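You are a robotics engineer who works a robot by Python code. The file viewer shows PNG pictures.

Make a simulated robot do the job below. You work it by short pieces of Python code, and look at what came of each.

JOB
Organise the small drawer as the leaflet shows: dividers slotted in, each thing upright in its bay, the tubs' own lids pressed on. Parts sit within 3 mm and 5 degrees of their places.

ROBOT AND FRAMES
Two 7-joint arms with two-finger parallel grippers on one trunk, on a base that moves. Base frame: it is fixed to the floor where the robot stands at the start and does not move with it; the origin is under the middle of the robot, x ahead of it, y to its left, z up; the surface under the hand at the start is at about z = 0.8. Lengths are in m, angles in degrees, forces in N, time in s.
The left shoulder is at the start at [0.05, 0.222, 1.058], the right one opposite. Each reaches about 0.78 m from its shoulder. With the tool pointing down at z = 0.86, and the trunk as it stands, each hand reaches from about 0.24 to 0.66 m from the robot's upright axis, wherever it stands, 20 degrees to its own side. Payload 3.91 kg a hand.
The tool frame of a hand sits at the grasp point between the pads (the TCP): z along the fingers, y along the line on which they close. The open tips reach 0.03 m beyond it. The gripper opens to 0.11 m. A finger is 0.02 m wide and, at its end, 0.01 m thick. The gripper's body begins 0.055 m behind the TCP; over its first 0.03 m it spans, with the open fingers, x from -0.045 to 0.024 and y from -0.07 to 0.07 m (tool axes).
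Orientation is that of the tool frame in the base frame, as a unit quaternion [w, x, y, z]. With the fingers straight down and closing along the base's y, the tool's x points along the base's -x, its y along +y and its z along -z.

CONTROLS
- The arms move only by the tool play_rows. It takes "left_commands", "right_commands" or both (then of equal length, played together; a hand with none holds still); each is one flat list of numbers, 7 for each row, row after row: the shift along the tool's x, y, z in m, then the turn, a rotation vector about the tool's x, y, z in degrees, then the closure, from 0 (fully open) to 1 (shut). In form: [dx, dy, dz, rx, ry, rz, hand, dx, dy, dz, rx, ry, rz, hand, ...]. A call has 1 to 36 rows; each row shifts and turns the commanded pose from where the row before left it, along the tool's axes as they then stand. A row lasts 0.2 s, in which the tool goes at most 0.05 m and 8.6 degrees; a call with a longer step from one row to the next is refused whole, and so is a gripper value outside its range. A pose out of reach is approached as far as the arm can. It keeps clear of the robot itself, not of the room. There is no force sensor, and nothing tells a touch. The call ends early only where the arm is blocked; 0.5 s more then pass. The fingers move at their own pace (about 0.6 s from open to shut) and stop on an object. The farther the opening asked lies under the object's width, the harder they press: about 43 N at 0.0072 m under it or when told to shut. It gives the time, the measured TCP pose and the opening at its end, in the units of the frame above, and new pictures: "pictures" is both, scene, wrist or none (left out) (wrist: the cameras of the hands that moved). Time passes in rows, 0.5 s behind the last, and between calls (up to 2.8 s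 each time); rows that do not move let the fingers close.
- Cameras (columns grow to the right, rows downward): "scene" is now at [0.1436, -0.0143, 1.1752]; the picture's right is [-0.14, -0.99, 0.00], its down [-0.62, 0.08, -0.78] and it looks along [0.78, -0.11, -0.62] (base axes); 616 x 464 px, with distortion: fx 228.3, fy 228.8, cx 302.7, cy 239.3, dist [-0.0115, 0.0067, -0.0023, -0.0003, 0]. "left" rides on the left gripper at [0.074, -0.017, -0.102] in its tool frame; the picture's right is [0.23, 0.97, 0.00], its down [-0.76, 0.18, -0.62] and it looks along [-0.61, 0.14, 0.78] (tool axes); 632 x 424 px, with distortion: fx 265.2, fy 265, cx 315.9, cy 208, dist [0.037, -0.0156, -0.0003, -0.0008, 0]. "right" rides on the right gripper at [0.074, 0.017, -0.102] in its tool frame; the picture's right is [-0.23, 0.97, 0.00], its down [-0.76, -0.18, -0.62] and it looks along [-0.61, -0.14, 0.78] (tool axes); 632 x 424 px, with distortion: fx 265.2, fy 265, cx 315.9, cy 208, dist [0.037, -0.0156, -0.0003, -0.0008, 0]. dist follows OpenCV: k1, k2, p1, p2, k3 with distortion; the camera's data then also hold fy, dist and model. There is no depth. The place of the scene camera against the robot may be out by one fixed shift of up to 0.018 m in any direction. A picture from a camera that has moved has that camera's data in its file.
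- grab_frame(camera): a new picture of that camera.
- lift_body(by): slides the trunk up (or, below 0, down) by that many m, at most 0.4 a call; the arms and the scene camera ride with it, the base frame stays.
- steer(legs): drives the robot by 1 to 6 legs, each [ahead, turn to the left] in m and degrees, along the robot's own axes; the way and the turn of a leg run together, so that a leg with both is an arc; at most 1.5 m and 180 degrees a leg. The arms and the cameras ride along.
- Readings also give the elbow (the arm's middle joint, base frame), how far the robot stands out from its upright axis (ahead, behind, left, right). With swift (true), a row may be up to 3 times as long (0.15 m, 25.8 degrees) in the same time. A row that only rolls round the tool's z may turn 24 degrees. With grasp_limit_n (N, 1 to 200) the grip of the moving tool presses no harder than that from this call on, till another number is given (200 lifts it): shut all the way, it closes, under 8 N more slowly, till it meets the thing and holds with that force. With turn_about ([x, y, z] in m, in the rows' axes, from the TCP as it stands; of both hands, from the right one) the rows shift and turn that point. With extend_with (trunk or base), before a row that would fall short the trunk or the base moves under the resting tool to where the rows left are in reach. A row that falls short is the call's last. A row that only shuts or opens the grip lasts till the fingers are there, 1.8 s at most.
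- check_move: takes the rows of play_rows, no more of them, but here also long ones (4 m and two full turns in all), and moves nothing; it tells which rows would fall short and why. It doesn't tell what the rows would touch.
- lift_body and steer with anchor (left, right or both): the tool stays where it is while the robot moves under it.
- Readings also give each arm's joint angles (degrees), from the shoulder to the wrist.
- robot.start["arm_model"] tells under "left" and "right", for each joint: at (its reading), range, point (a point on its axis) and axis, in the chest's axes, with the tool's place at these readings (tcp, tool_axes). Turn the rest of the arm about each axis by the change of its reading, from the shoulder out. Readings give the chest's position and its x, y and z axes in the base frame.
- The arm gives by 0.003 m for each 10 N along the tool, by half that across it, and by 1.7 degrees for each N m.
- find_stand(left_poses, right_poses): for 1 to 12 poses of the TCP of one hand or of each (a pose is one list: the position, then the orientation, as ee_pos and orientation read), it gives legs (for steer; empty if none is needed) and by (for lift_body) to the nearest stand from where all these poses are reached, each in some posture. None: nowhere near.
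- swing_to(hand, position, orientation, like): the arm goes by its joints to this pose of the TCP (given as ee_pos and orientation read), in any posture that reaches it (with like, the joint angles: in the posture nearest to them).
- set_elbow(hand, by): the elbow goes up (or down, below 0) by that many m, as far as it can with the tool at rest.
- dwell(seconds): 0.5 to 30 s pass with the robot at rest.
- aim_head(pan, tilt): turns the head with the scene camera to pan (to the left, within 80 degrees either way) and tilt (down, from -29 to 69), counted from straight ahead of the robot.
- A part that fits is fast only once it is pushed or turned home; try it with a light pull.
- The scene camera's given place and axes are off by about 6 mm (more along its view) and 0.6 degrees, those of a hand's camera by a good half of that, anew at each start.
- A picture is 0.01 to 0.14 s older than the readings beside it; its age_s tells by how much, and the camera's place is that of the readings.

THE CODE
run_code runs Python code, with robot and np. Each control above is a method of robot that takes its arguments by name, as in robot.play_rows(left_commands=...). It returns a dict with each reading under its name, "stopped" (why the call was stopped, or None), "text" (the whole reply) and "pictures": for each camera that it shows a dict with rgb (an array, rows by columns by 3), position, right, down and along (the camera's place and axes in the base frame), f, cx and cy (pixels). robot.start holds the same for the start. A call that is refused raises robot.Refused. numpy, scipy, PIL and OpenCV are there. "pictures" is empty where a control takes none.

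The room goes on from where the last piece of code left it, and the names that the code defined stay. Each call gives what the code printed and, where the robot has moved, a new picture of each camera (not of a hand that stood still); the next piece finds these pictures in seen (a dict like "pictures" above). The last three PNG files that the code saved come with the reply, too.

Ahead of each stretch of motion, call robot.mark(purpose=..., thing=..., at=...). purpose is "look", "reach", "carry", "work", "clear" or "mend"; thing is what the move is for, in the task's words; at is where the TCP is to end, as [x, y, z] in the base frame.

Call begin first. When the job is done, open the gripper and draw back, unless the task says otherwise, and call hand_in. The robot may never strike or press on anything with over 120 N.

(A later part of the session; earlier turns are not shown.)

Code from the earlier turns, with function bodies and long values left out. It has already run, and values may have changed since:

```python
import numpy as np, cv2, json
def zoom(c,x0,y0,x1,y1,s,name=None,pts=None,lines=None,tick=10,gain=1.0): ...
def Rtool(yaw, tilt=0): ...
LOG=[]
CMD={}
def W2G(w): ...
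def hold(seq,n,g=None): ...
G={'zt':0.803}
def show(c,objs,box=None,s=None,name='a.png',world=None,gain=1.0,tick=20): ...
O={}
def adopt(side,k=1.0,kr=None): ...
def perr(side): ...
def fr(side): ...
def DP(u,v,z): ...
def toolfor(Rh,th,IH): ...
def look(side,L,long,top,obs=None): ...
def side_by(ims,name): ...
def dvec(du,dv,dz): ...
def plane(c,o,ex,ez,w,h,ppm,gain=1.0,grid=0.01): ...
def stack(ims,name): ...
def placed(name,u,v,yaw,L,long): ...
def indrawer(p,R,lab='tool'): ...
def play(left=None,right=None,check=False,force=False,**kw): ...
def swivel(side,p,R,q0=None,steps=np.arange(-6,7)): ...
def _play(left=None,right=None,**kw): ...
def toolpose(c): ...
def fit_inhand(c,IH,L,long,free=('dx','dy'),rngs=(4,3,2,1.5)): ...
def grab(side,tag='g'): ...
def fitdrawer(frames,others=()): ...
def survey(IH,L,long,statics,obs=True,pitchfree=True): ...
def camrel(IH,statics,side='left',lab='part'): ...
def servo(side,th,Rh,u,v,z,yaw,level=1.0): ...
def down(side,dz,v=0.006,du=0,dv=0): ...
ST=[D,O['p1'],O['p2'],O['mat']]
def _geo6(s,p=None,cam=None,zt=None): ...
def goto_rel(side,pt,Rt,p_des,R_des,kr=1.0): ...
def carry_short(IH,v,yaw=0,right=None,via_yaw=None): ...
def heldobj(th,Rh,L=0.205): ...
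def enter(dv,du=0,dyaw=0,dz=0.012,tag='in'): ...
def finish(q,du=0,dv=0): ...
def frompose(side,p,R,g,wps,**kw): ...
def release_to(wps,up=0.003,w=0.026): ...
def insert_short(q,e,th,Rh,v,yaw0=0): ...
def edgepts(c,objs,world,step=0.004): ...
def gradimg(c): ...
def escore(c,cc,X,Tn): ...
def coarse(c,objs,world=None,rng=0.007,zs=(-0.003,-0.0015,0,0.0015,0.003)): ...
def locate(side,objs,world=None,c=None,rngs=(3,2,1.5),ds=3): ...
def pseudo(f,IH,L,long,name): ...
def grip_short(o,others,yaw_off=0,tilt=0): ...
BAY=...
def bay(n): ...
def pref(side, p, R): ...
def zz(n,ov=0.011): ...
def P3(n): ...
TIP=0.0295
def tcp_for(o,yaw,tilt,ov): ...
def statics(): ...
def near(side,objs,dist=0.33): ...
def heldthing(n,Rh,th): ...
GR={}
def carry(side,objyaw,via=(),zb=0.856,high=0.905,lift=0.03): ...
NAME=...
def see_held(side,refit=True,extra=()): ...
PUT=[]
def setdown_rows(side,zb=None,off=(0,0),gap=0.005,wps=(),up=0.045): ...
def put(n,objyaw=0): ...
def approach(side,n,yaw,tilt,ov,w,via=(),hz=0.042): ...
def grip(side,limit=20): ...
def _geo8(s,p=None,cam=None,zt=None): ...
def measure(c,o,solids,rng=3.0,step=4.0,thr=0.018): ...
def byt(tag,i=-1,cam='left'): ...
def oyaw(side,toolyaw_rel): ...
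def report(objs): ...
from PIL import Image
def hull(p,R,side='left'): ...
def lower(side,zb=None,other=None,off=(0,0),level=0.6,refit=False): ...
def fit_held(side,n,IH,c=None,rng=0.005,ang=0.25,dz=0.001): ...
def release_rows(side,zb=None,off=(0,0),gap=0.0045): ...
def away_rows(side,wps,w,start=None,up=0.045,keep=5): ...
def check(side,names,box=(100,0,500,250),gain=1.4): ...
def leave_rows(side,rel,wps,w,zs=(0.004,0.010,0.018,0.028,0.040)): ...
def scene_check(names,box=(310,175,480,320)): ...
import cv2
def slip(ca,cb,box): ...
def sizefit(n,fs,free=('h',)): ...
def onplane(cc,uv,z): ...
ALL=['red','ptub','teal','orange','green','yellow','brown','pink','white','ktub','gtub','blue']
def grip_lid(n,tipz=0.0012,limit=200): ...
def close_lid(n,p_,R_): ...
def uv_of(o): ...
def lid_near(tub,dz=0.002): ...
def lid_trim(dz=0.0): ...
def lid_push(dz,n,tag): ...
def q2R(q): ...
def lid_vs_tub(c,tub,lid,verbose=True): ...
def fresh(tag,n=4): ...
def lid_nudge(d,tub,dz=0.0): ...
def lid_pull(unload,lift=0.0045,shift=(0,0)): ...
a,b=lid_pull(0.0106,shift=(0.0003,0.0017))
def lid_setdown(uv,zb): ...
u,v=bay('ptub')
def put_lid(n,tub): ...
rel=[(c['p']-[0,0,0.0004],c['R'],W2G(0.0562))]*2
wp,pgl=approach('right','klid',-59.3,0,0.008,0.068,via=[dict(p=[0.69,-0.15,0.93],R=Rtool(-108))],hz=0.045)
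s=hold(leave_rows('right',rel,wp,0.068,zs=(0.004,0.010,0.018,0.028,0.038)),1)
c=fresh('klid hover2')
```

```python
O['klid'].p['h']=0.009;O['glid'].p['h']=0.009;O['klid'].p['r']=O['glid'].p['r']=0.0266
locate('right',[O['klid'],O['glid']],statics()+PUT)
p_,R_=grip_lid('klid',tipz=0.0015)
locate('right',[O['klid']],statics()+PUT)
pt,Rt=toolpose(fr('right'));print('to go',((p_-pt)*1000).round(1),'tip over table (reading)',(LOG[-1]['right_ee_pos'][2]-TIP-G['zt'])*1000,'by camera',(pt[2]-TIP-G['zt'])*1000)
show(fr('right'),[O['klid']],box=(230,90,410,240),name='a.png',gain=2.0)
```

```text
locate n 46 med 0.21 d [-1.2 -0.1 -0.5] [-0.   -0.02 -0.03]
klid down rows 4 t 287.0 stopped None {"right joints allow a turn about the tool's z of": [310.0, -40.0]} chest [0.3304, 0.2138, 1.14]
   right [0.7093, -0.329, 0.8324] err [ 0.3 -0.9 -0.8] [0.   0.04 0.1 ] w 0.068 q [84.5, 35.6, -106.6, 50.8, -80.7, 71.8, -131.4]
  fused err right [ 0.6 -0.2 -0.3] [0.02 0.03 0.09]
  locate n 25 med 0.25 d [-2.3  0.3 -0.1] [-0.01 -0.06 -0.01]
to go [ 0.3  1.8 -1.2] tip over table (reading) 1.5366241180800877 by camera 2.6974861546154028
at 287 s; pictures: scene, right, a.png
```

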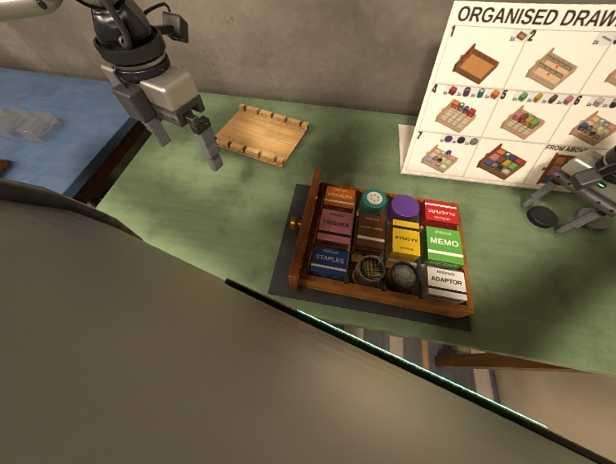

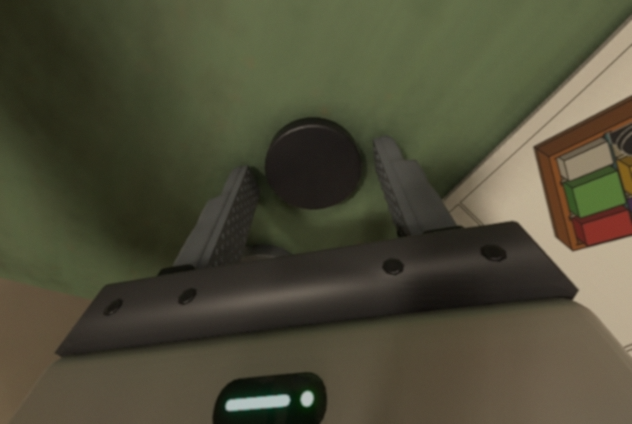

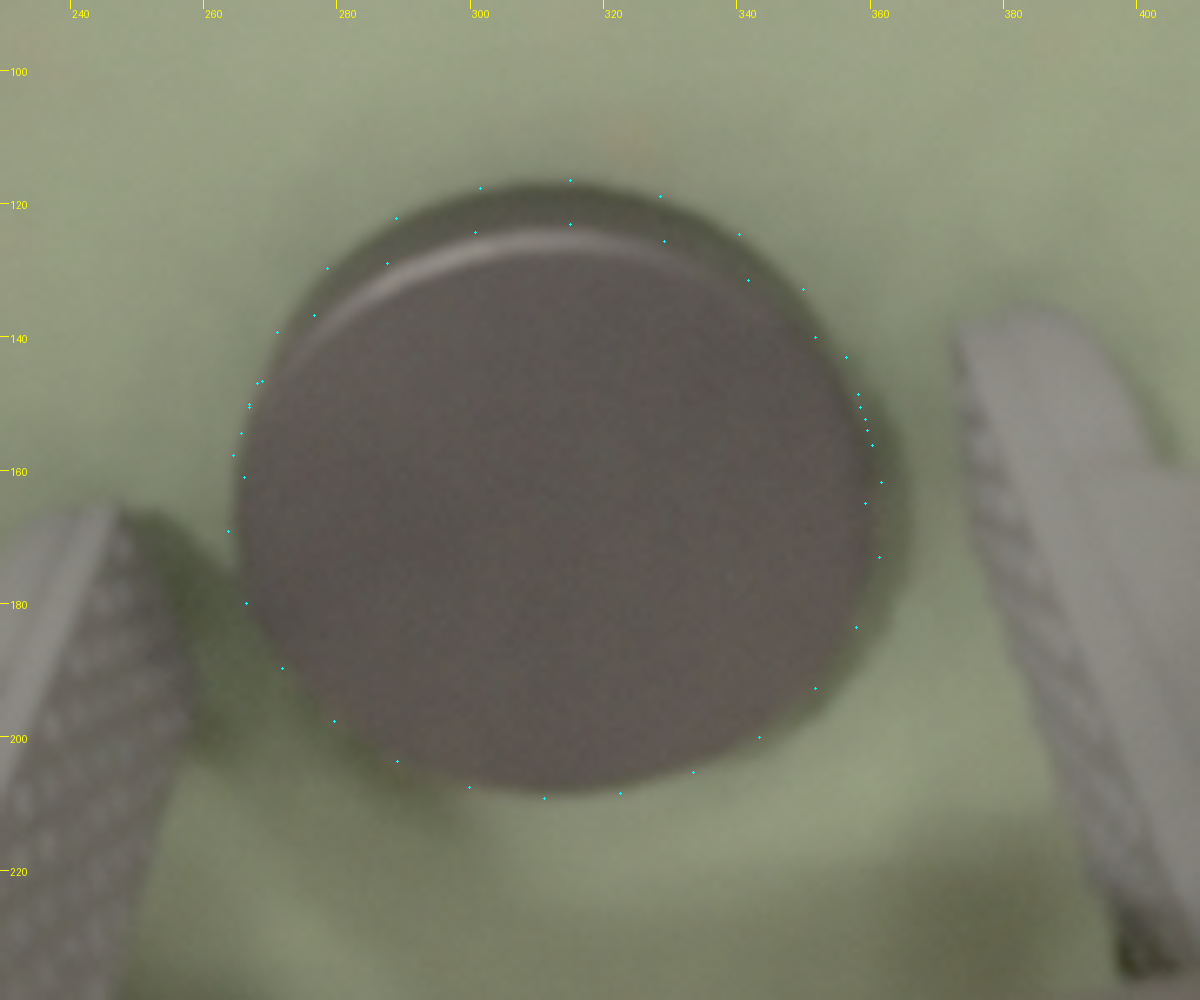

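```python
H=close_lid('klid',p_,R_)
show(fr('right'),[H],box=(230,90,410,240),name='a.png',gain=2.0)
```

```text
klid grip rows 3 t 288.6 stopped None {"right joints allow a turn about the tool's z of": [310.0, -40.0]} chest [0.3305, 0.2138, 1.14]
   right [0.7099, -0.325, 0.8325] err [0.6 1.3 0.5] [-0.05 -0.06  0.25] w 0.052 q [84.4, 35.5, -106.7, 51.1, -80.9, 71.6, -131.0]
  fused err right [0.8 0.6 0.2] [ 0.01 -0.07  0.23]
  held klid base in tool [-0.5  0.7 30.4] moved [-0.5  0.7 -0. ] turned [0.   0.01 0.  ] n 22 med 0.22
width 0.052 tip over lid base 0.9282042267926351
at 289 s; pictures: scene, right, a.png
```

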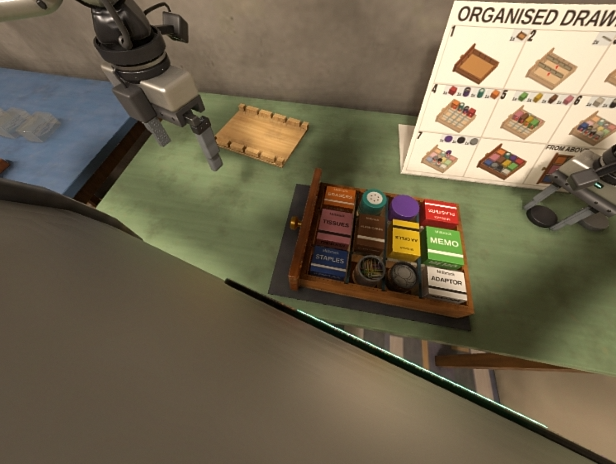

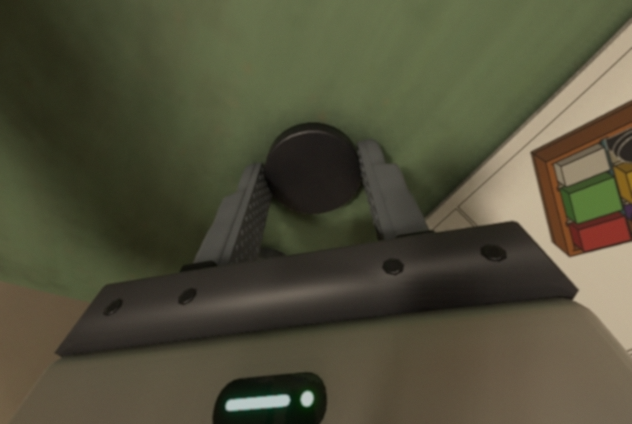

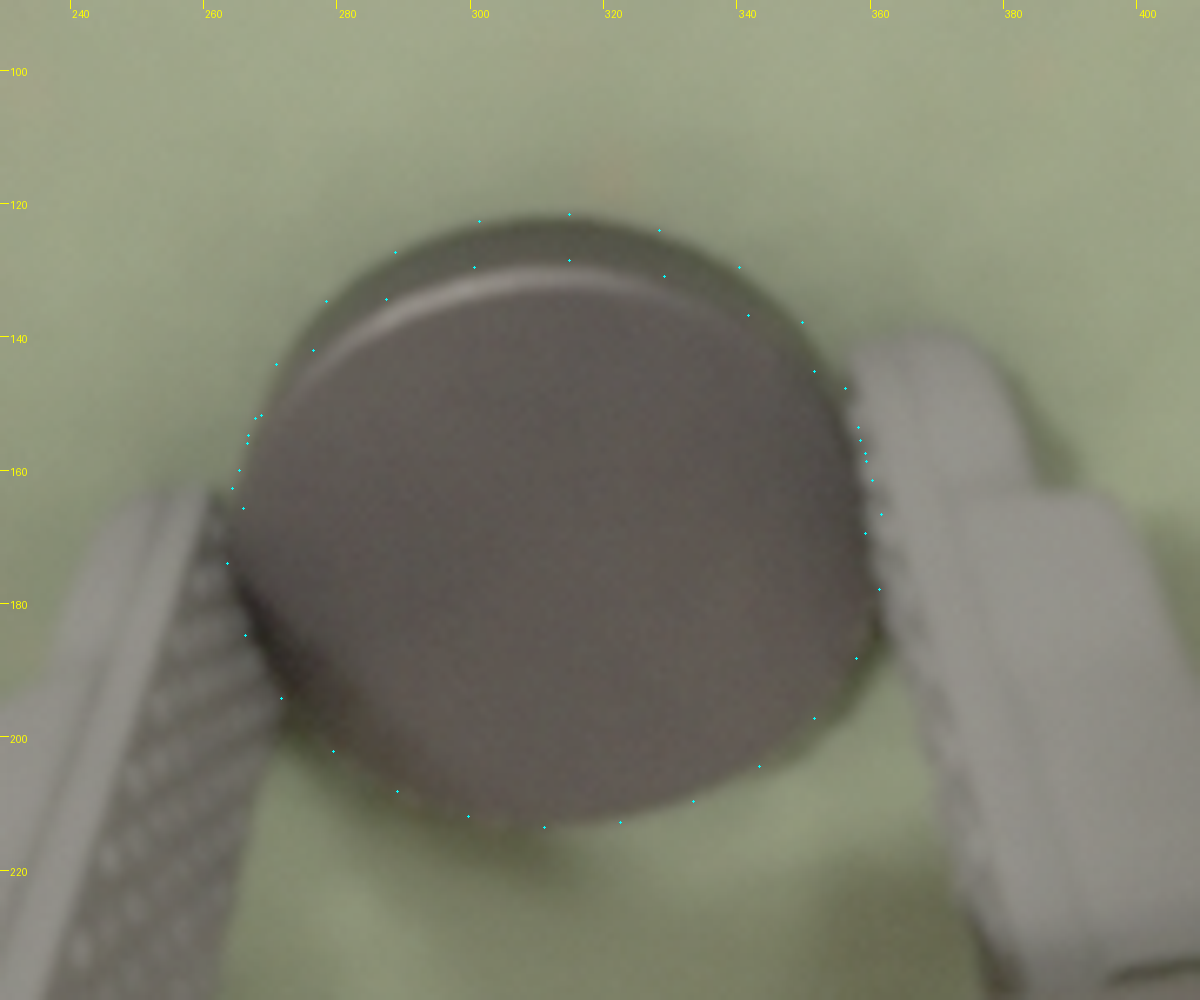

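```python
adopt('right',0.9,0.6)
GR['right']['uv']=uv_of(O['ktub']);print(GR['right']['uv'])
s=carry('right',oyaw('right',-47),via=[dict(p=[0.66,-0.215,0.925])],high=0.895,lift=0.03,zb=0.874)
robot.mark(purpose="carry",thing=NAME['klid'],at=list(s[-1][0]-[0,0,0.022]))
r=play(right=s,tag='klid over');perr('right');c=fresh('klid over2')
H=see_held('right',refit=True);d=lid_vs_tub(c,'ktub','klid')
show(fr('right'),ST+PUT+[H],box=(200,40,440,240),name='a.png',gain=2.0)
```

```text
(np.float64(-0.07164999999999996), np.float64(-0.030849999999999992))
klid over rows 19 t 292.5 stopped None {"right joints allow a turn about the tool's z of": [220.0, -120.0]} chest [0.3297, 0.213, 1.1354]
   right [0.5619, 0.0269, 0.9048] err [ 2.2 -0.4  0.4] [-0.21  0.09  0.26] w 0.052 q [99.9, 28.2, -108.6, 129.6, -92.2, 73.8, -45.5]
  fused err right [ 1.7 -0.7  0.1] [-0.13  0.06  0.28]
  held klid base in tool [-0.   0.3 30.5] moved [ 0.4 -0.3  0.1] turned [-0.  0.  0.] n 22 med 0.19
  locate n 495 med 0.37 d [ 1.4 -0.8  0.2] [ 0.05 -0.26 -0.03]
   klid base in drawer: u,v,z [-70.5 -30.3 873.1] yaw,pitch,roll [12.27  0.27 -0.07]
   off bay centre (mm) [1.1 0.5]
   lowest tip over base 0.9
klid over2 lid-tub in tool [-1.06  1.38] tub moved [ 0.66 -0.19] lid moved [-0.   -0.    0.01] [('ktub', 29, np.float64(0.3)), ('hklid', 22, np.float64(0.19))]
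at 293 s; pictures: scene, right, a.png
```

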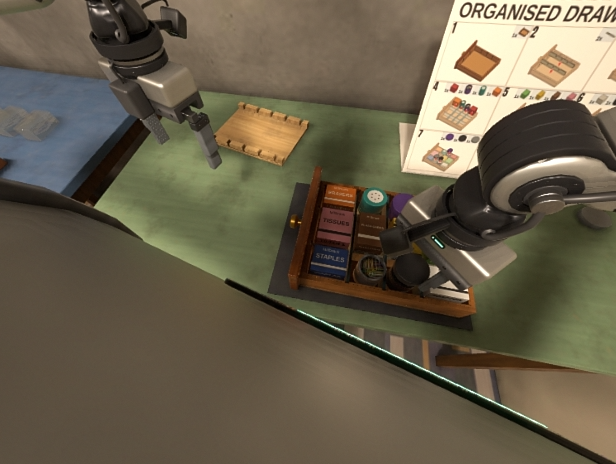

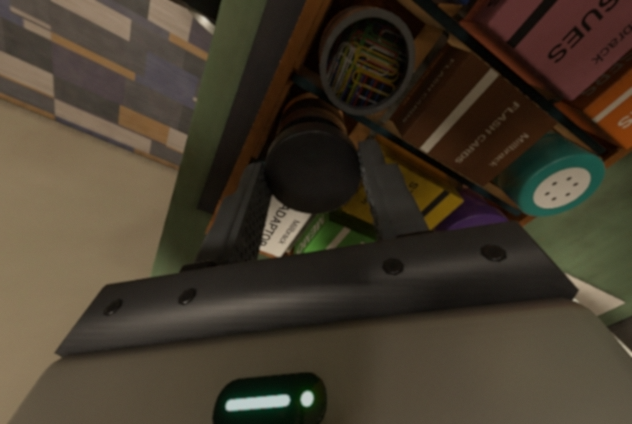

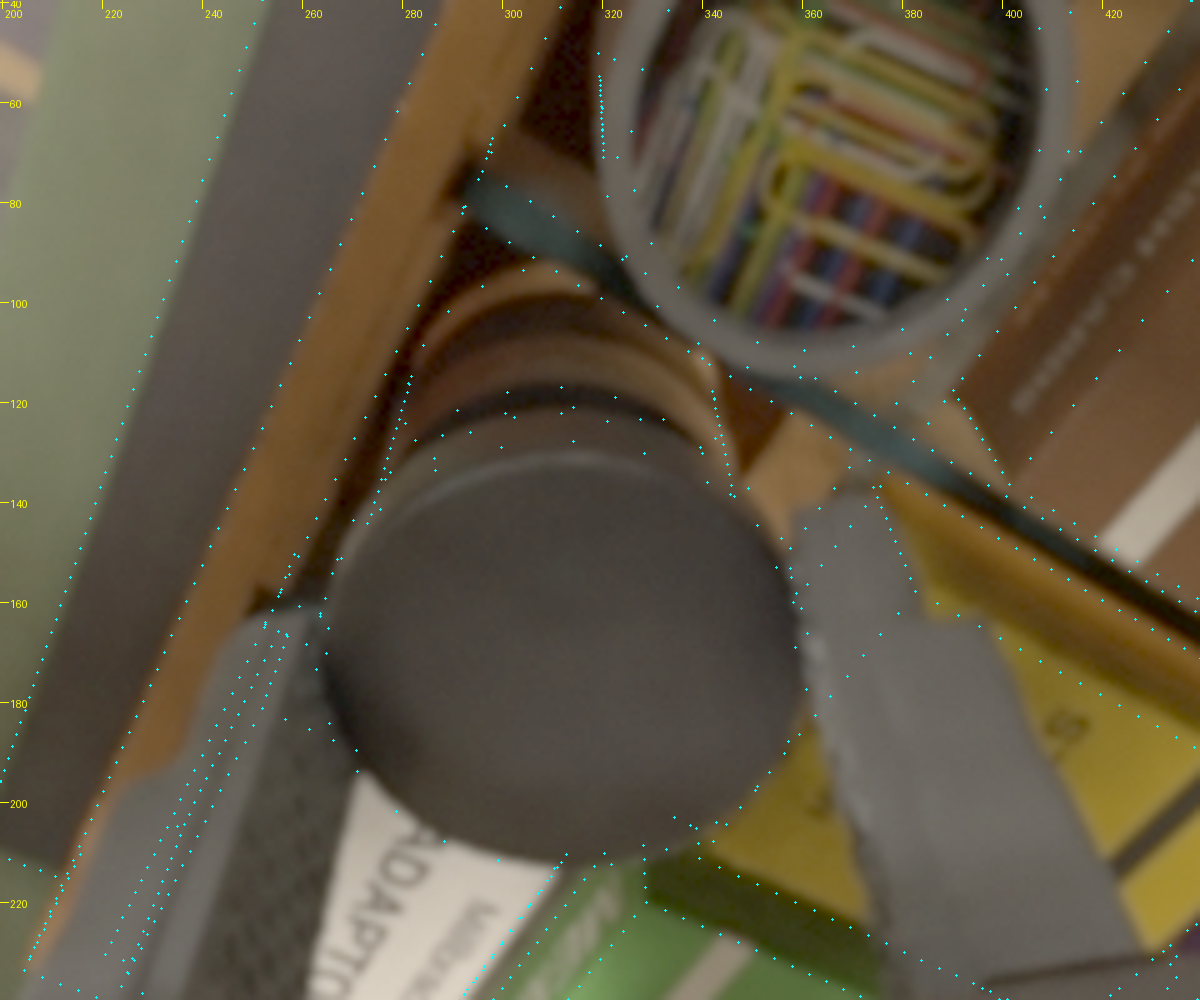

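```python
def upd_tub(tub,d):
    g=GR['right'];o=O[tub];o.p['x']=g['th'][0]-d[0];o.p['y']=g['th'][1]-d[1];g['uv']=uv_of(o)
upd_tub('ktub',d)
H=lid_near('ktub',dz=0.0022);c=fresh('klid near2');H=see_held('right',refit=False);d=lid_vs_tub(c,'ktub','klid')
show(c,[H,O['ktub']],world=ST+PUT+[H],box=(250,85,380,225),name='a.png',gain=2.4)
```

```text
klid near rows 3 t 293.7 stopped None {"right joints allow a turn about the tool's z of": [220.0, -120.0]} chest [0.3307, 0.2127, 1.1347]
   right [0.5592, 0.0275, 0.8918] err [ 1.3 -0.  -0.1] [-0.16  0.22  0.11] w 0.052 q [99.3, 27.6, -110.7, 129.6, -94.3, 72.2, -44.6]
  fused err right [ 1.5 -0.3  0.5] [-0.11  0.16  0.19]
  locate n 462 med 0.36 d [ 0.8 -1.8  0.9] [ 0.06 -0.22  0.04]
   klid base in drawer: u,v,z [-72.3 -30.  860.5] yaw,pitch,roll [12.23  0.06 -0.  ]
   off bay centre (mm) [-0.   0.5]
   lowest tip over base 0.9
  locate n 445 med 0.37 d [ 0.8 -1.7  0.9] [ 0.07 -0.21  0.04]
   klid base in drawer: u,v,z [-72.3 -30.  860.5] yaw,pitch,roll [12.22  0.06  0.02]
   off bay centre (mm) [-0.1  0.5]
   lowest tip over base 0.9
klid near2 lid-tub in tool [0.34 0.45] tub moved [-0.23 -0.27] lid moved [-0.29 -0.13  0.04] [('ktub', 8, np.float64(0.26)), ('hklid', 16, np.float64(0.28))]
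at 294 s; pictures: scene, right, a.png
```

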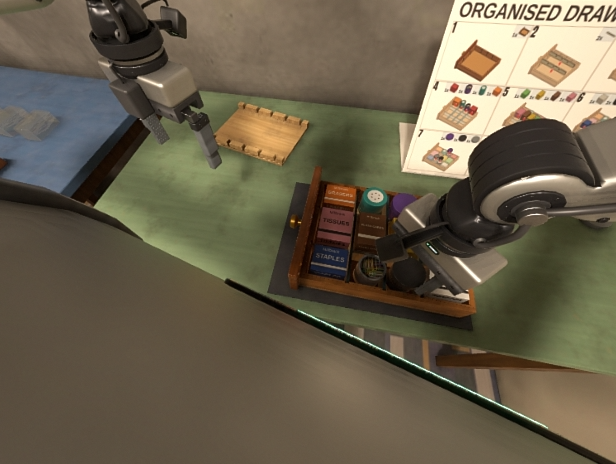

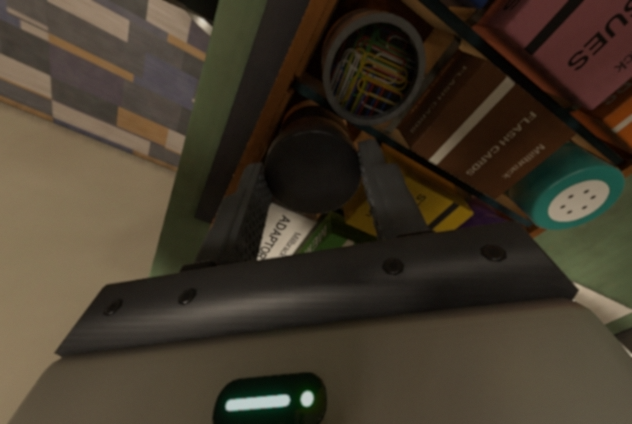

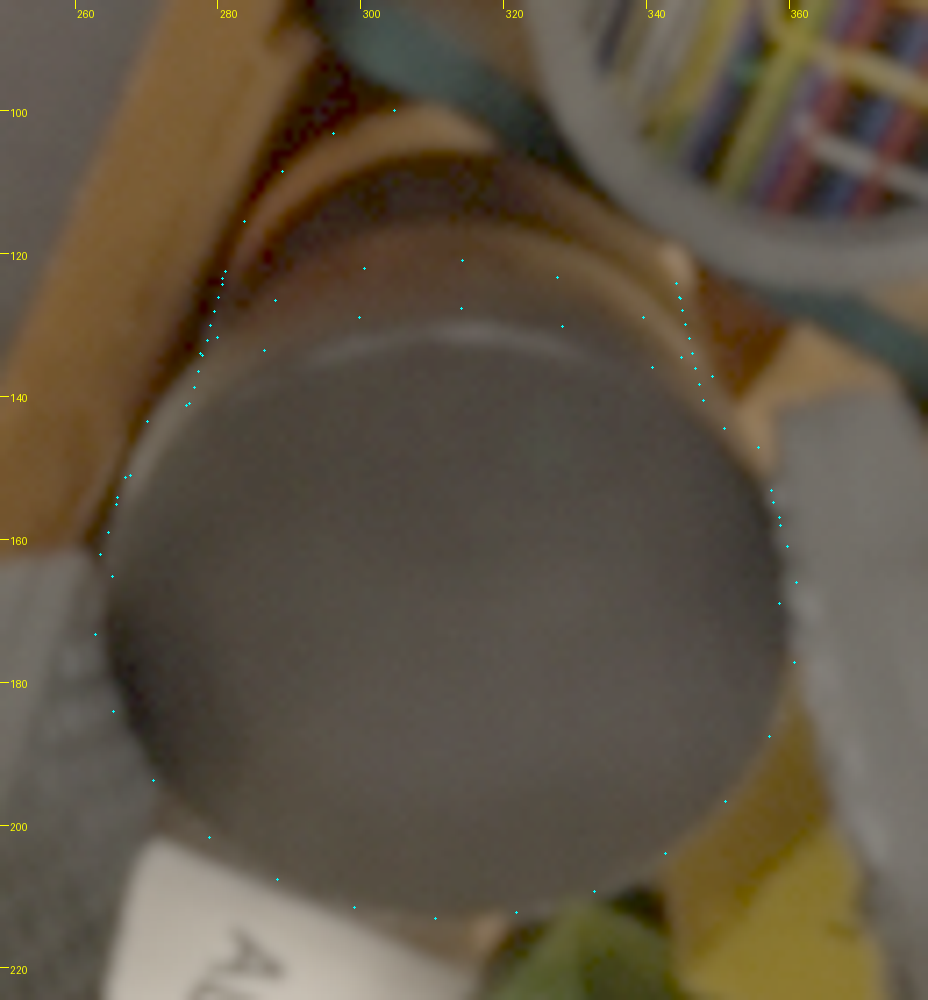

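```python
def band_arc(c,z_rel=None,cols=range(290,332,2),rows=(101,116)):
    """subpixel row of the tan->dark edge of the tub's label, then a parabola: apex column,row"""
    g=cv2.GaussianBlur(c['rgb'].astype(np.float32).mean(2),(0,0),0.7);P_=[]
    for x in cols:
        y0=int(rows[0]+((x-311)/21.)**2*6);col=g[y0:y0+rows[1]-rows[0],x-1:x+2].mean(1);dd=-np.diff(col);k=int(np.argmax(dd[1:-1]))+1
        den=dd[k-1]-2*dd[k]+dd[k+1];P_.append((x,y0+k+0.5+(0.5*(dd[k-1]-dd[k+1])/den if den else 0),dd[k]))
    P_=np.array(P_);w=np.ones(len(P_))
    for it in range(4):
        pf=np.polyfit(P_[:,0],P_[:,1],2,w=w*np.sqrt(np.maximum(P_[:,2],0.01)));res=P_[:,1]-np.polyval(pf,P_[:,0]);w=1/(1+(res/0.3)**2)
    x=-pf[1]/2/pf[0];return round(x,2),round(np.polyval(pf,x),2),round(pf[0],4),int((w>0.5).sum())
for t in('plid trim','plid eased2','plid nudge2','plid set2','plid press2','plid pull2','klid near2'): print(t,band_arc(byt(t,cam='right')))
a,b=byt('plid nudge2',cam='right'),fr('right')
I=Image.new('RGB',(1440,860));I.paste(zoom(a,255,85,375,225,6,gain=2.2),(0,0));I.paste(zoom(b,255,85,375,225,6,gain=2.6),(720,0));I.save('a.png')
```

```text
plid trim (np.float64(314.13), np.float64(104.45), np.float64(0.016), 21)
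plid eased2 (np.float64(313.41), np.float64(105.55), np.float64(0.016), 19)
plid nudge2 (np.float64(311.87), np.float64(105.35), np.float64(0.0158), 21)
plid set2 (np.float64(312.27), np.float64(108.79), np.float64(0.0151), 21)
plid press2 (np.float64(312.69), np.float64(109.9), np.float64(0.0153), 20)
plid pull2 (np.float64(312.83), np.float64(109.87), np.float64(0.0149), 21)
klid near2 (np.float64(311.56), np.float64(105.09), np.float64(0.0183), 16)
at 294 s; pictures: a.png
```

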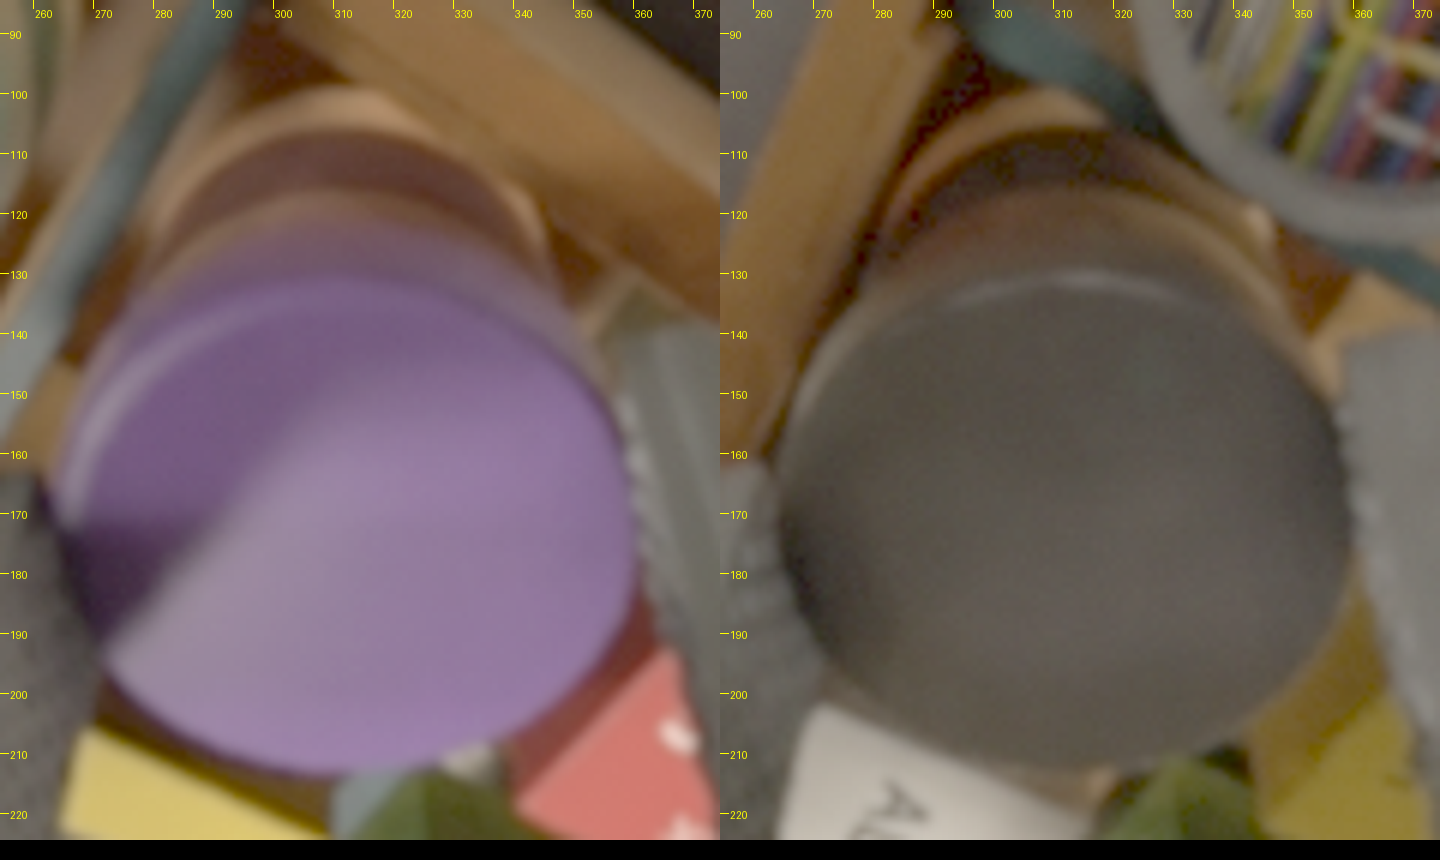

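```python
def lid_set(corr_tool,dz=-0.006,tub=None):
    c=CMD['right'];g=GR['right'];pt,Rt=toolpose(fr('right'));d=Rt@np.r_[corr_tool,0];d[2]=0;p0=c['p']+d;z0=g['q'][2]
    robot.mark(purpose="work",thing=NAME[g['n']],at=list(p0+[0,0,-0.008]))
    r=play(right=[(p0,c['R'],1.0)]+[(p0+[0,0,dz*k/3],c['R'],1.0) for k in(1,2,3)],tag=g['n']+' set');perr('right')
    cc=fresh(g['n']+' set2');H=see_held('right',refit=False);print('   asked',dz*1000,'went',round((g['q'][2]-z0)*1000,1),band_arc(cc));return H,lid_vs_tub(cc,tub,g['n'])
H,d=lid_set([-0.0005,-0.0005],tub='ktub')
```

```text
klid set rows 4 t 294.7 stopped None {"right joints allow a turn about the tool's z of": [220.0, -120.0]} chest [0.3296, 0.2143, 1.1346]
   right [0.5594, 0.0278, 0.8914] err [1.7 1.  5.5] [ 0.08 -0.05 -0.15] w 0.052 q [99.0, 28.2, -111.0, 129.9, -95.0, 71.7, -44.4]
  fused err right [1.5 0.6 5.1] [ 0.11 -0.08 -0.14]
  locate n 441 med 0.35 d [-0.1 -0.5  0.7] [ 0.08 -0.05 -0.02]
   klid base in drawer: u,v,z [-73.  -31.  859.2] yaw,pitch,roll [11.97 -0.23  0.24]
   off bay centre (mm) [-0.7 -0.5]
   lowest tip over base 0.7
   asked -6.0 went -1.3 (np.float64(313.2), np.float64(104.86), np.float64(0.0181), 16)
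klid set2 lid-tub in tool [ 0.41 -0.31] tub moved [-0.29 -0.31] lid moved [-0.03  0.21  0.02] [('ktub', 11, np.float64(0.19)), ('hklid', 14, np.float64(0.25))]
at 295 s; pictures: scene
```

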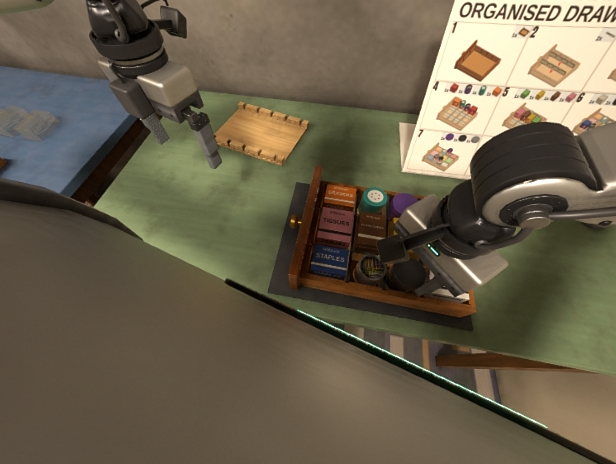

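```python
def lid_ease(unload,corr_tool,tub):
    c=CMD['right'];g=GR['right'];pt,Rt=toolpose(fr('right'));d=Rt@np.r_[corr_tool,0];d[2]=0;p1=c['p']+[0,0,unload]
    robot.mark(purpose="mend",thing=NAME[g['n']],at=list(p1))
    s=([(p1,c['R'],1.0)] if unload>0.002 else [])+[(p1+d,c['R'],1.0)]
    r=play(right=s,tag=g['n']+' eased');perr('right');cc=fresh(g['n']+' eased2');H=see_held('right',refit=False);print('   band',band_arc(cc));return H,lid_vs_tub(cc,tub,g['n'])
H,d=lid_ease(0.0055,[0,0.0008],'ktub')
```

```text
klid eased rows 2 t 295.3 stopped None {"right joints allow a turn about the tool's z of": [220.0, -120.0]} chest [0.3317, 0.2143, 1.1345]
   right [0.5604, 0.0269, 0.8916] err [ 2.  -0.3  0.2] [-0.16  0.22 -0.15] w 0.052 q [99.2, 27.7, -110.7, 129.7, -94.4, 72.2, -44.1]
  fused err right [1.9 0.2 0.1] [-0.15  0.2  -0.2 ]
  locate n 461 med 0.36 d [-0.2 -0.2  0.3] [ 0.02 -0.09  0.05]
   klid base in drawer: u,v,z [-72.2 -30.3 860.5] yaw,pitch,roll [11.78  0.03 -0.08]
   off bay centre (mm) [0.  0.2]
   lowest tip over base 0.9
   band (np.float64(312.3), np.float64(104.55), np.float64(0.0172), 14)
klid eased2 lid-tub in tool [0.15 0.11] tub moved [-0.18 -0.04] lid moved [-0.21 -0.09  0.04] [('ktub', 11, np.float64(0.26)), ('hklid', 16, np.float64(0.15))]
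at 295 s; pictures: scene
```

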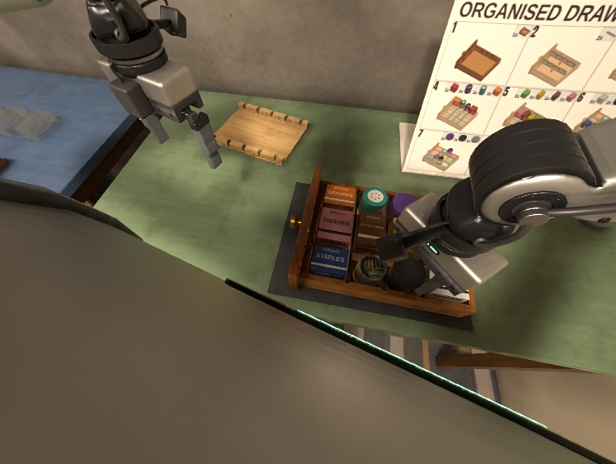

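```python
def lid_set(corr_tool,dz=-0.006,tub=None):
    c=CMD['right'];g=GR['right'];pt,Rt=toolpose(fr('right'));d=Rt@np.r_[corr_tool,0];d[2]=0;p0=c['p']+d;z0=g['q'][2]
    robot.mark(purpose="work",thing=NAME[g['n']],at=list(p0+[0,0,-0.008]))
    r=play(right=[(p0+[0,0,dz*k],c['R'],1.0) for k in(0.2,0.4,0.7,1)],tag=g['n']+' set');perr('right')
    cc=fresh(g['n']+' set2');H=see_held('right',refit=False);print('   asked',dz*1000,'went',round((g['q'][2]-z0)*1000,1),band_arc(cc));return H,lid_vs_tub(cc,tub,g['n'])
H,d=lid_set([0,0.0002],tub='ktub')
```

```text
klid set rows 4 t 296.6 stopped None {"right joints allow a turn about the tool's z of": [220.0, -120.0]} chest [0.3318, 0.2143, 1.1346]
   right [0.56, 0.0288, 0.8866] err [1.4 1.5 1.2] [-0.06  0.16 -0.15] w 0.052 q [98.4, 27.5, -111.2, 129.4, -95.4, 71.8, -43.9]
  fused err right [1.9 1.1 0.6] [-0.04  0.14 -0.19]
  locate n 428 med 0.35 d [-0.4 -0.5 -0.5] [-0.03 -0.17 -0.01]
   klid base in drawer: u,v,z [-72.1 -29.5 855. ] yaw,pitch,roll [11.8   0.06 -0.03]
   off bay centre (mm) [0.1 0.9]
   lowest tip over base 0.9
   asked -6.0 went -5.5 (np.float64(315.81), np.float64(107.59), np.float64(0.0116), 12)
klid set2 lid-tub in tool [1.32 1.18] tub moved [-0.12 -0.1 ] lid moved [0.59 0.34 0.04] [('ktub', 9, np.float64(0.16)), ('hklid', 12, np.float64(0.31))]
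at 297 s; pictures: scene, right
```

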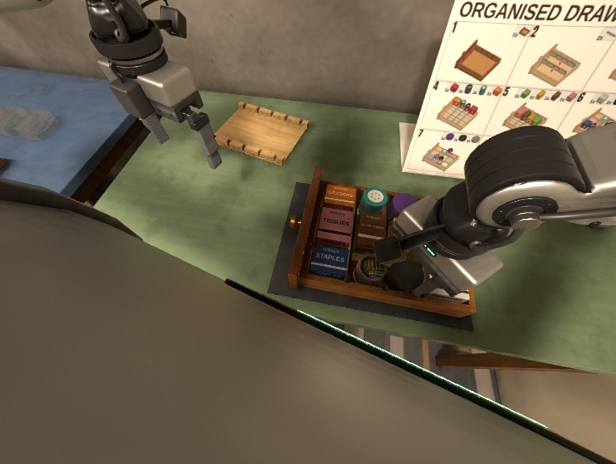

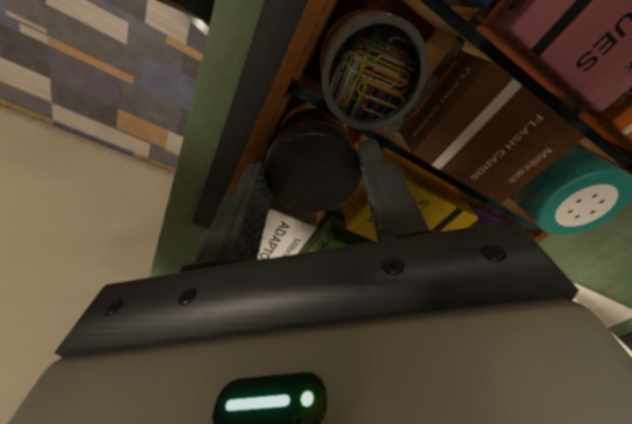

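```python
H=lid_push(-0.012,5,'press');c=fresh('klid press2')
show(fr('right'),ST+PUT+[H],box=(230,70,410,230),name='a.png',gain=2.4)
```

```text
klid press rows 5 t 297.7 stopped None {"right joints allow a turn about the tool's z of": [220.0, -130.0]} chest [0.3294, 0.2146, 1.1357]
   right [0.5621, 0.0291, 0.8851] err [ 3.5  1.8 11.7] [-0.23 -0.14 -0.15] w 0.0518 q [97.9, 27.2, -111.5, 129.2, -96.4, 71.7, -43.7]
  fused err right [ 2.6  2.  10.8] [-0.3  -0.17 -0.12]
  locate n 459 med 0.35 d [-0.1 -0.1  0.6] [ 0.02 -0.12  0.02]
   klid base in drawer: u,v,z [-72.1 -29.1 852.4] yaw,pitch,roll [11.95 -0.32 -0.32]
   off bay centre (mm) [0.2 1.4]
   lowest tip over base 0.8
   asked -12.0 went -2.6
at 298 s; pictures: scene, a.png
```

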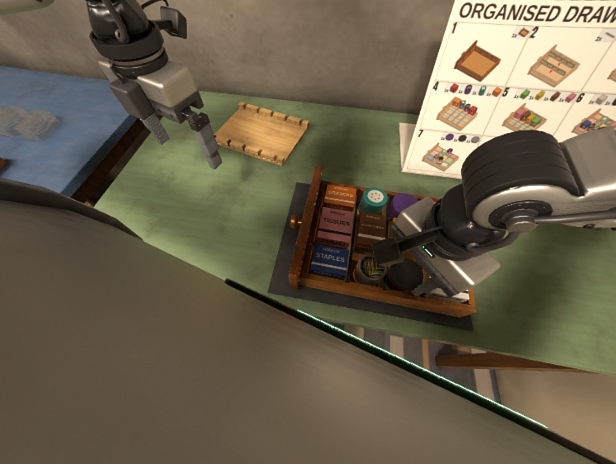

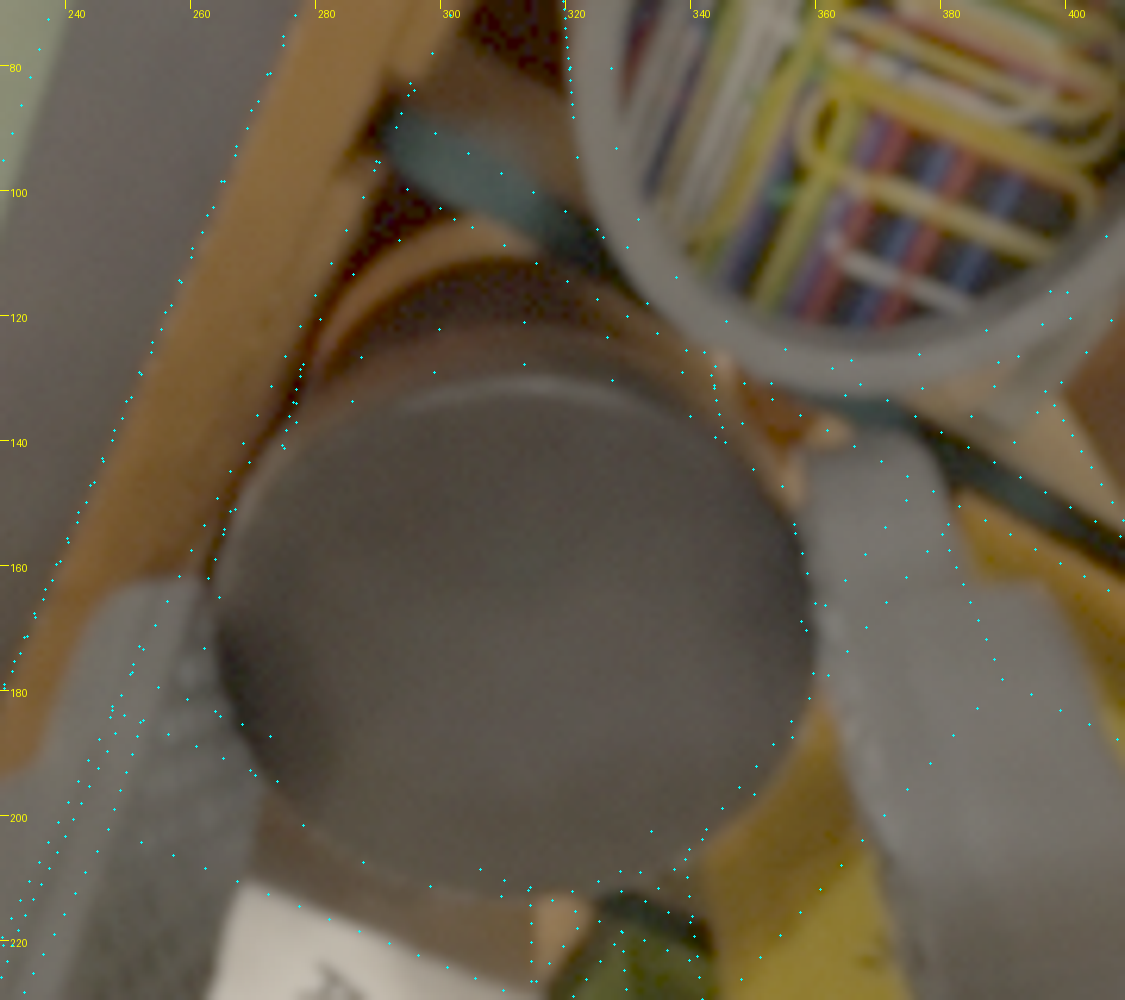

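```python
a,b=lid_pull(0.0098,shift=(0.0003,-0.0012))
print('tub band in the hand picture',slip(a,b,(284,108,306,126)),'near wall',slip(a,b,(250,70,285,130)))
```

```text
klid pull rows 4 t 298.9 stopped None {"right joints allow a turn about the tool's z of": [220.0, -120.0]} chest [0.3297, 0.2128, 1.1346]
   right [0.5605, 0.0254, 0.8877] err [ 1.9 -0.7  0. ] [-0.12  0.06 -0.41] w 0.0518 q [98.5, 28.1, -110.9, 129.6, -95.2, 72.2, -44.3]
  fused err right [ 1.8 -0.4  0.3] [-0.16  0.07 -0.34]
  locate n 424 med 0.38 d [-0.5 -0.9  0.6] [ 0.02 -0.09  0.07]
   klid base in drawer: u,v,z [-72.  -32.1 856.6] yaw,pitch,roll [11.74 -0.08 -0.14]
   off bay centre (mm) [ 0.2 -1.6]
   lowest tip over base 0.9
tub band in the hand picture (-0.25, 0.0, 0.98) near wall (-0.25, 0.0, 0.93)
at 299 s; pictures: scene, right, a.png
```

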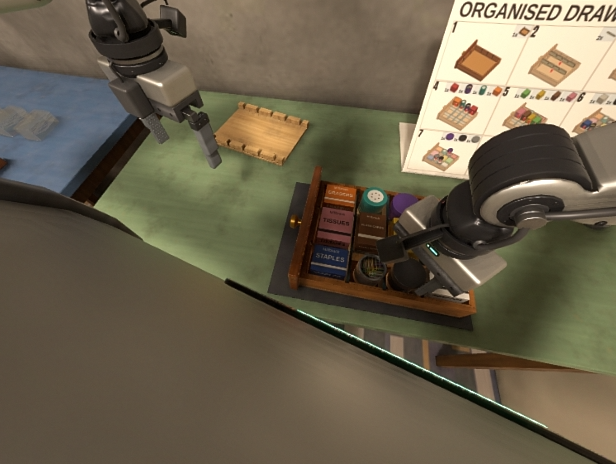

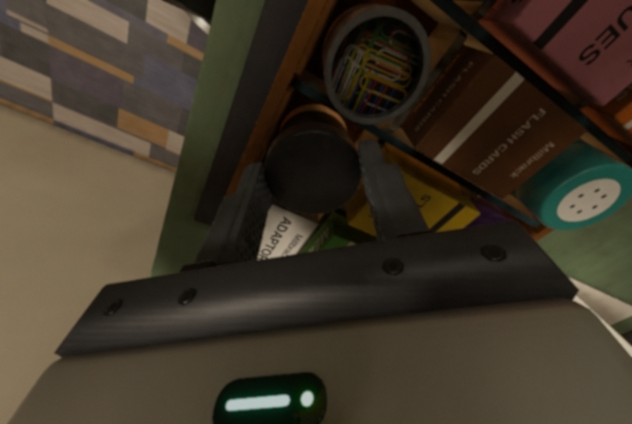

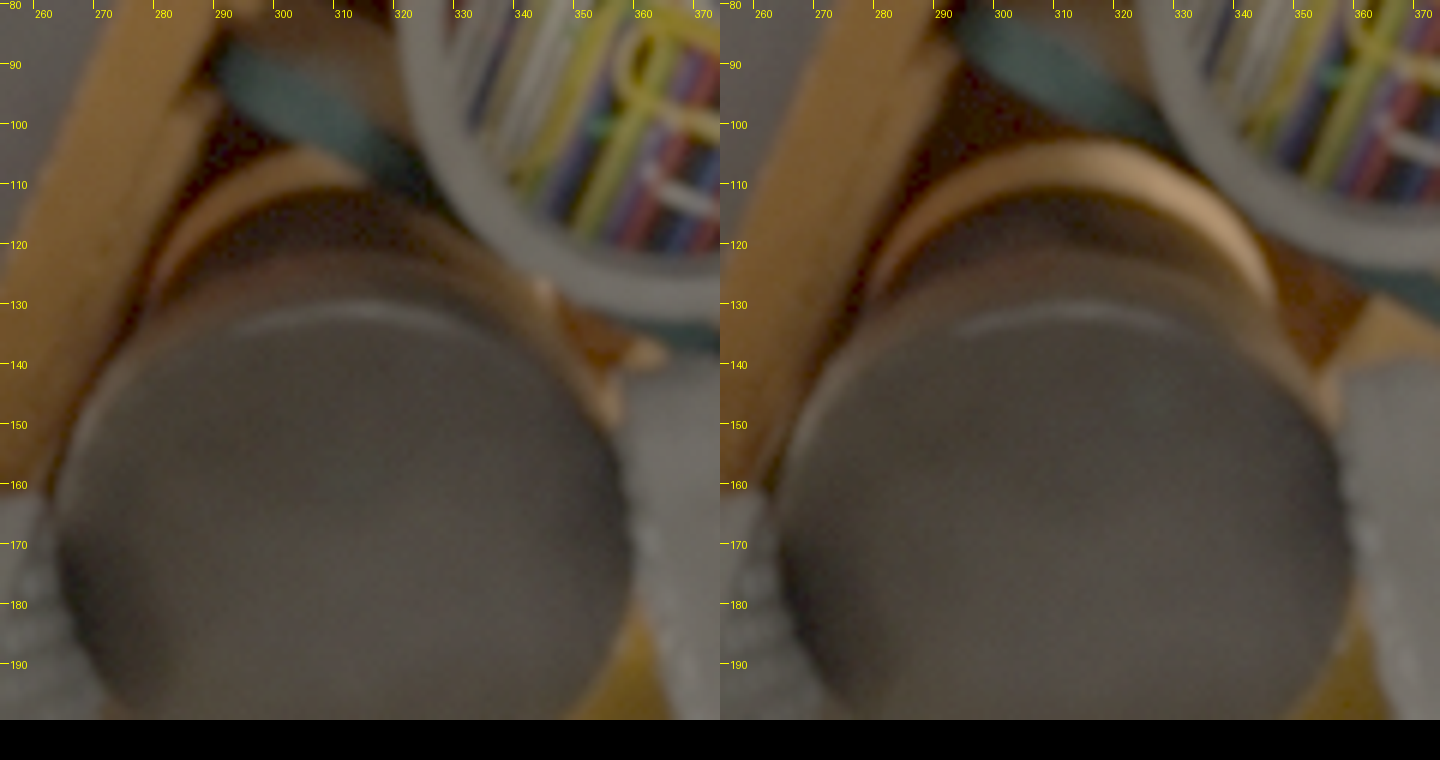

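```python
H=lid_setdown((-0.0720,-0.0309),0.8530)
```

```text
klid back rows 3 t 299.7 stopped None {"right joints allow a turn about the tool's z of": [220.0, -120.0]} chest [0.3297, 0.2128, 1.1346]
   right [0.5604, 0.0267, 0.8844] err [ 1.5 -0.5  0.4] [-0.12  0.06 -0.25] w 0.0518 q [98.1, 27.7, -111.2, 129.4, -95.8, 72.0, -44.0]
  fused err right [ 1.2 -0.2  0.7] [-0.09  0.13 -0.27]
  locate n 424 med 0.4 d [ 0.2 -0.8  0.6] [-0.06 -0.06  0.01]
   klid base in drawer: u,v,z [-72.3 -30.7 853.7] yaw,pitch,roll [11.79  0.03 -0.08]
   off bay centre (mm) [-0.3  0.2]
   lowest tip over base 0.9
at 300 s; pictures: scene, right
```

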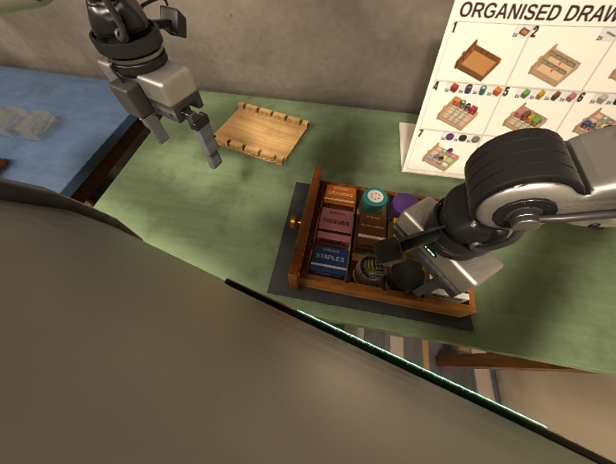

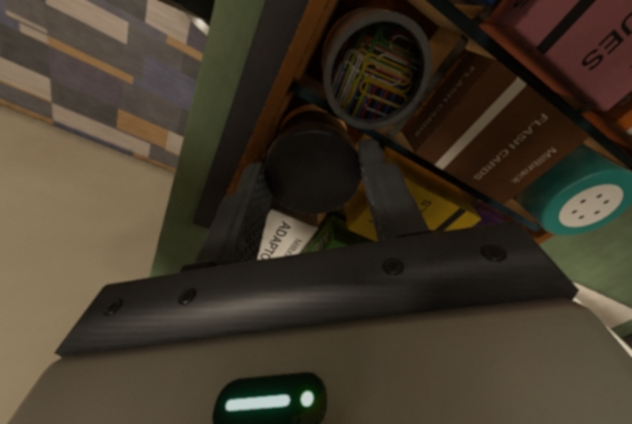

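```python
c=CMD['right'];rel=[(c['p']-[0,0,0.0009],c['R'],W2G(0.0560))]*2
for tilt in(5,7,9,11):
    wp,pgl=approach('right','glid',-56,tilt,0.006,0.068,via=[dict(p=[0.60,-0.10,0.93],R=Rtool(-58.5,tilt*0.3))],hz=0.045)
    s=leave_rows('right',rel,wp,0.068,zs=(0.004,0.010,0.018,0.028,0.038));R=s[-1][1]
    s2=s+[(pgl+[0.003,-0.003,0.02],R,s[-1][2]),(pgl+[0.003,-0.003,-0.002],R,s[-1][2])]
    print(tilt,end=' ');play(right=s2,check=True)
```

```text
5 21 rows: right hand would fall short: row 21 (row 21: the arm is stretched; short by 0.003 m and 0.0 degrees; the last pose is in reach with the trunk moved by -0.05 m; with extend_with the robot looks for a place from which the rows are in reach)
7 21 rows: every row is in reach
9 21 rows: every row is in reach
11 21 rows: every row is in reach
at 300 s; pictures: scene
```

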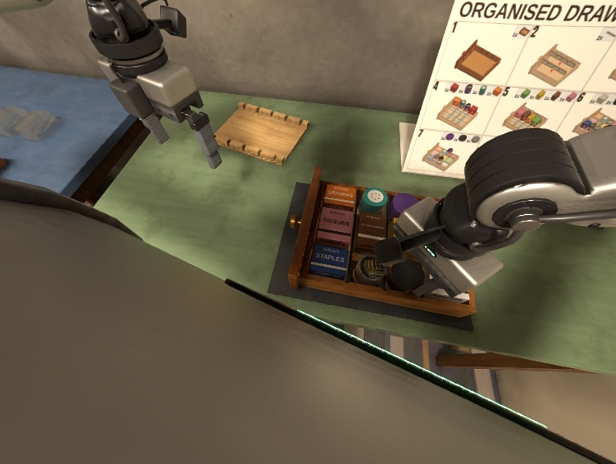

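```python
wp,pgl=approach('right','glid',-56,8,0.006,0.068,via=[dict(p=[0.60,-0.10,0.93],R=Rtool(-58.5,2.4))],hz=0.045)
s=hold(leave_rows('right',rel,wp,0.068,zs=(0.004,0.010,0.018,0.028,0.038)),1);print(len(s))
robot.mark(purpose="clear",thing=NAME['klid'],at=list(s[-1][0]))
r=play(right=s,tag='glid hover');perr('right');put_lid('klid','ktub');BAY['klid']=BAY['ktub']
scene_check([n for n in ALL if n not in('ptub','ktub')]+['plid','klid'])
c=fresh('glid hover2');locate('right',[O['glid']],statics()+PUT)
show(c,[O['glid']],name='a.png',gain=1.6)
```

```text
20
glid hover rows 20 t 304.4 stopped None {"right joints allow a turn about the tool's z of": [320.0, -20.0]} chest [0.3299, 0.2134, 1.1408]
   right [0.6955, -0.4258, 0.8772] err [-1.7 -2.  -1.4] [ 0.32  0.17 -0.05] w 0.0679 q [87.6, 37.5, -106.3, 37.9, -81.1, 71.0, -148.5]
  fused err right [-1.7 -1.8 -1.2] [ 0.25  0.2  -0.04]
  locate n 493 med 0.19 d [-0.1 -0.4  0.4] [0.04 0.01 0.05]
   red off [ 2.  -0.1] yaw 0.33
   teal off [-0.   1.4] yaw 
   orange off [ 0.7 -0.4] yaw -0.32
   green off [-0.7 -0.3] yaw 0.37
   yellow off [-0.5  0.6] yaw 0.62
   brown off [0.4 1.1] yaw 0.72
   pink off [ 0.8 -1.6] yaw -0.0
   white off [ 0.2 -0.9] yaw 0.56
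   gtub off [ 0.5 -4.8] yaw 
   blue off [ 0.3 -0.4] yaw 0.57
   plid off [0.1 0.9] yaw 
   klid off [-1.1 -0.3] yaw 
  locate n 31 med 0.12 d [-1.4 -1.2 -0.5] [ 0.05 -0.04 -0.01]
at 304 s; pictures: scene, right, b.png, a.png
```

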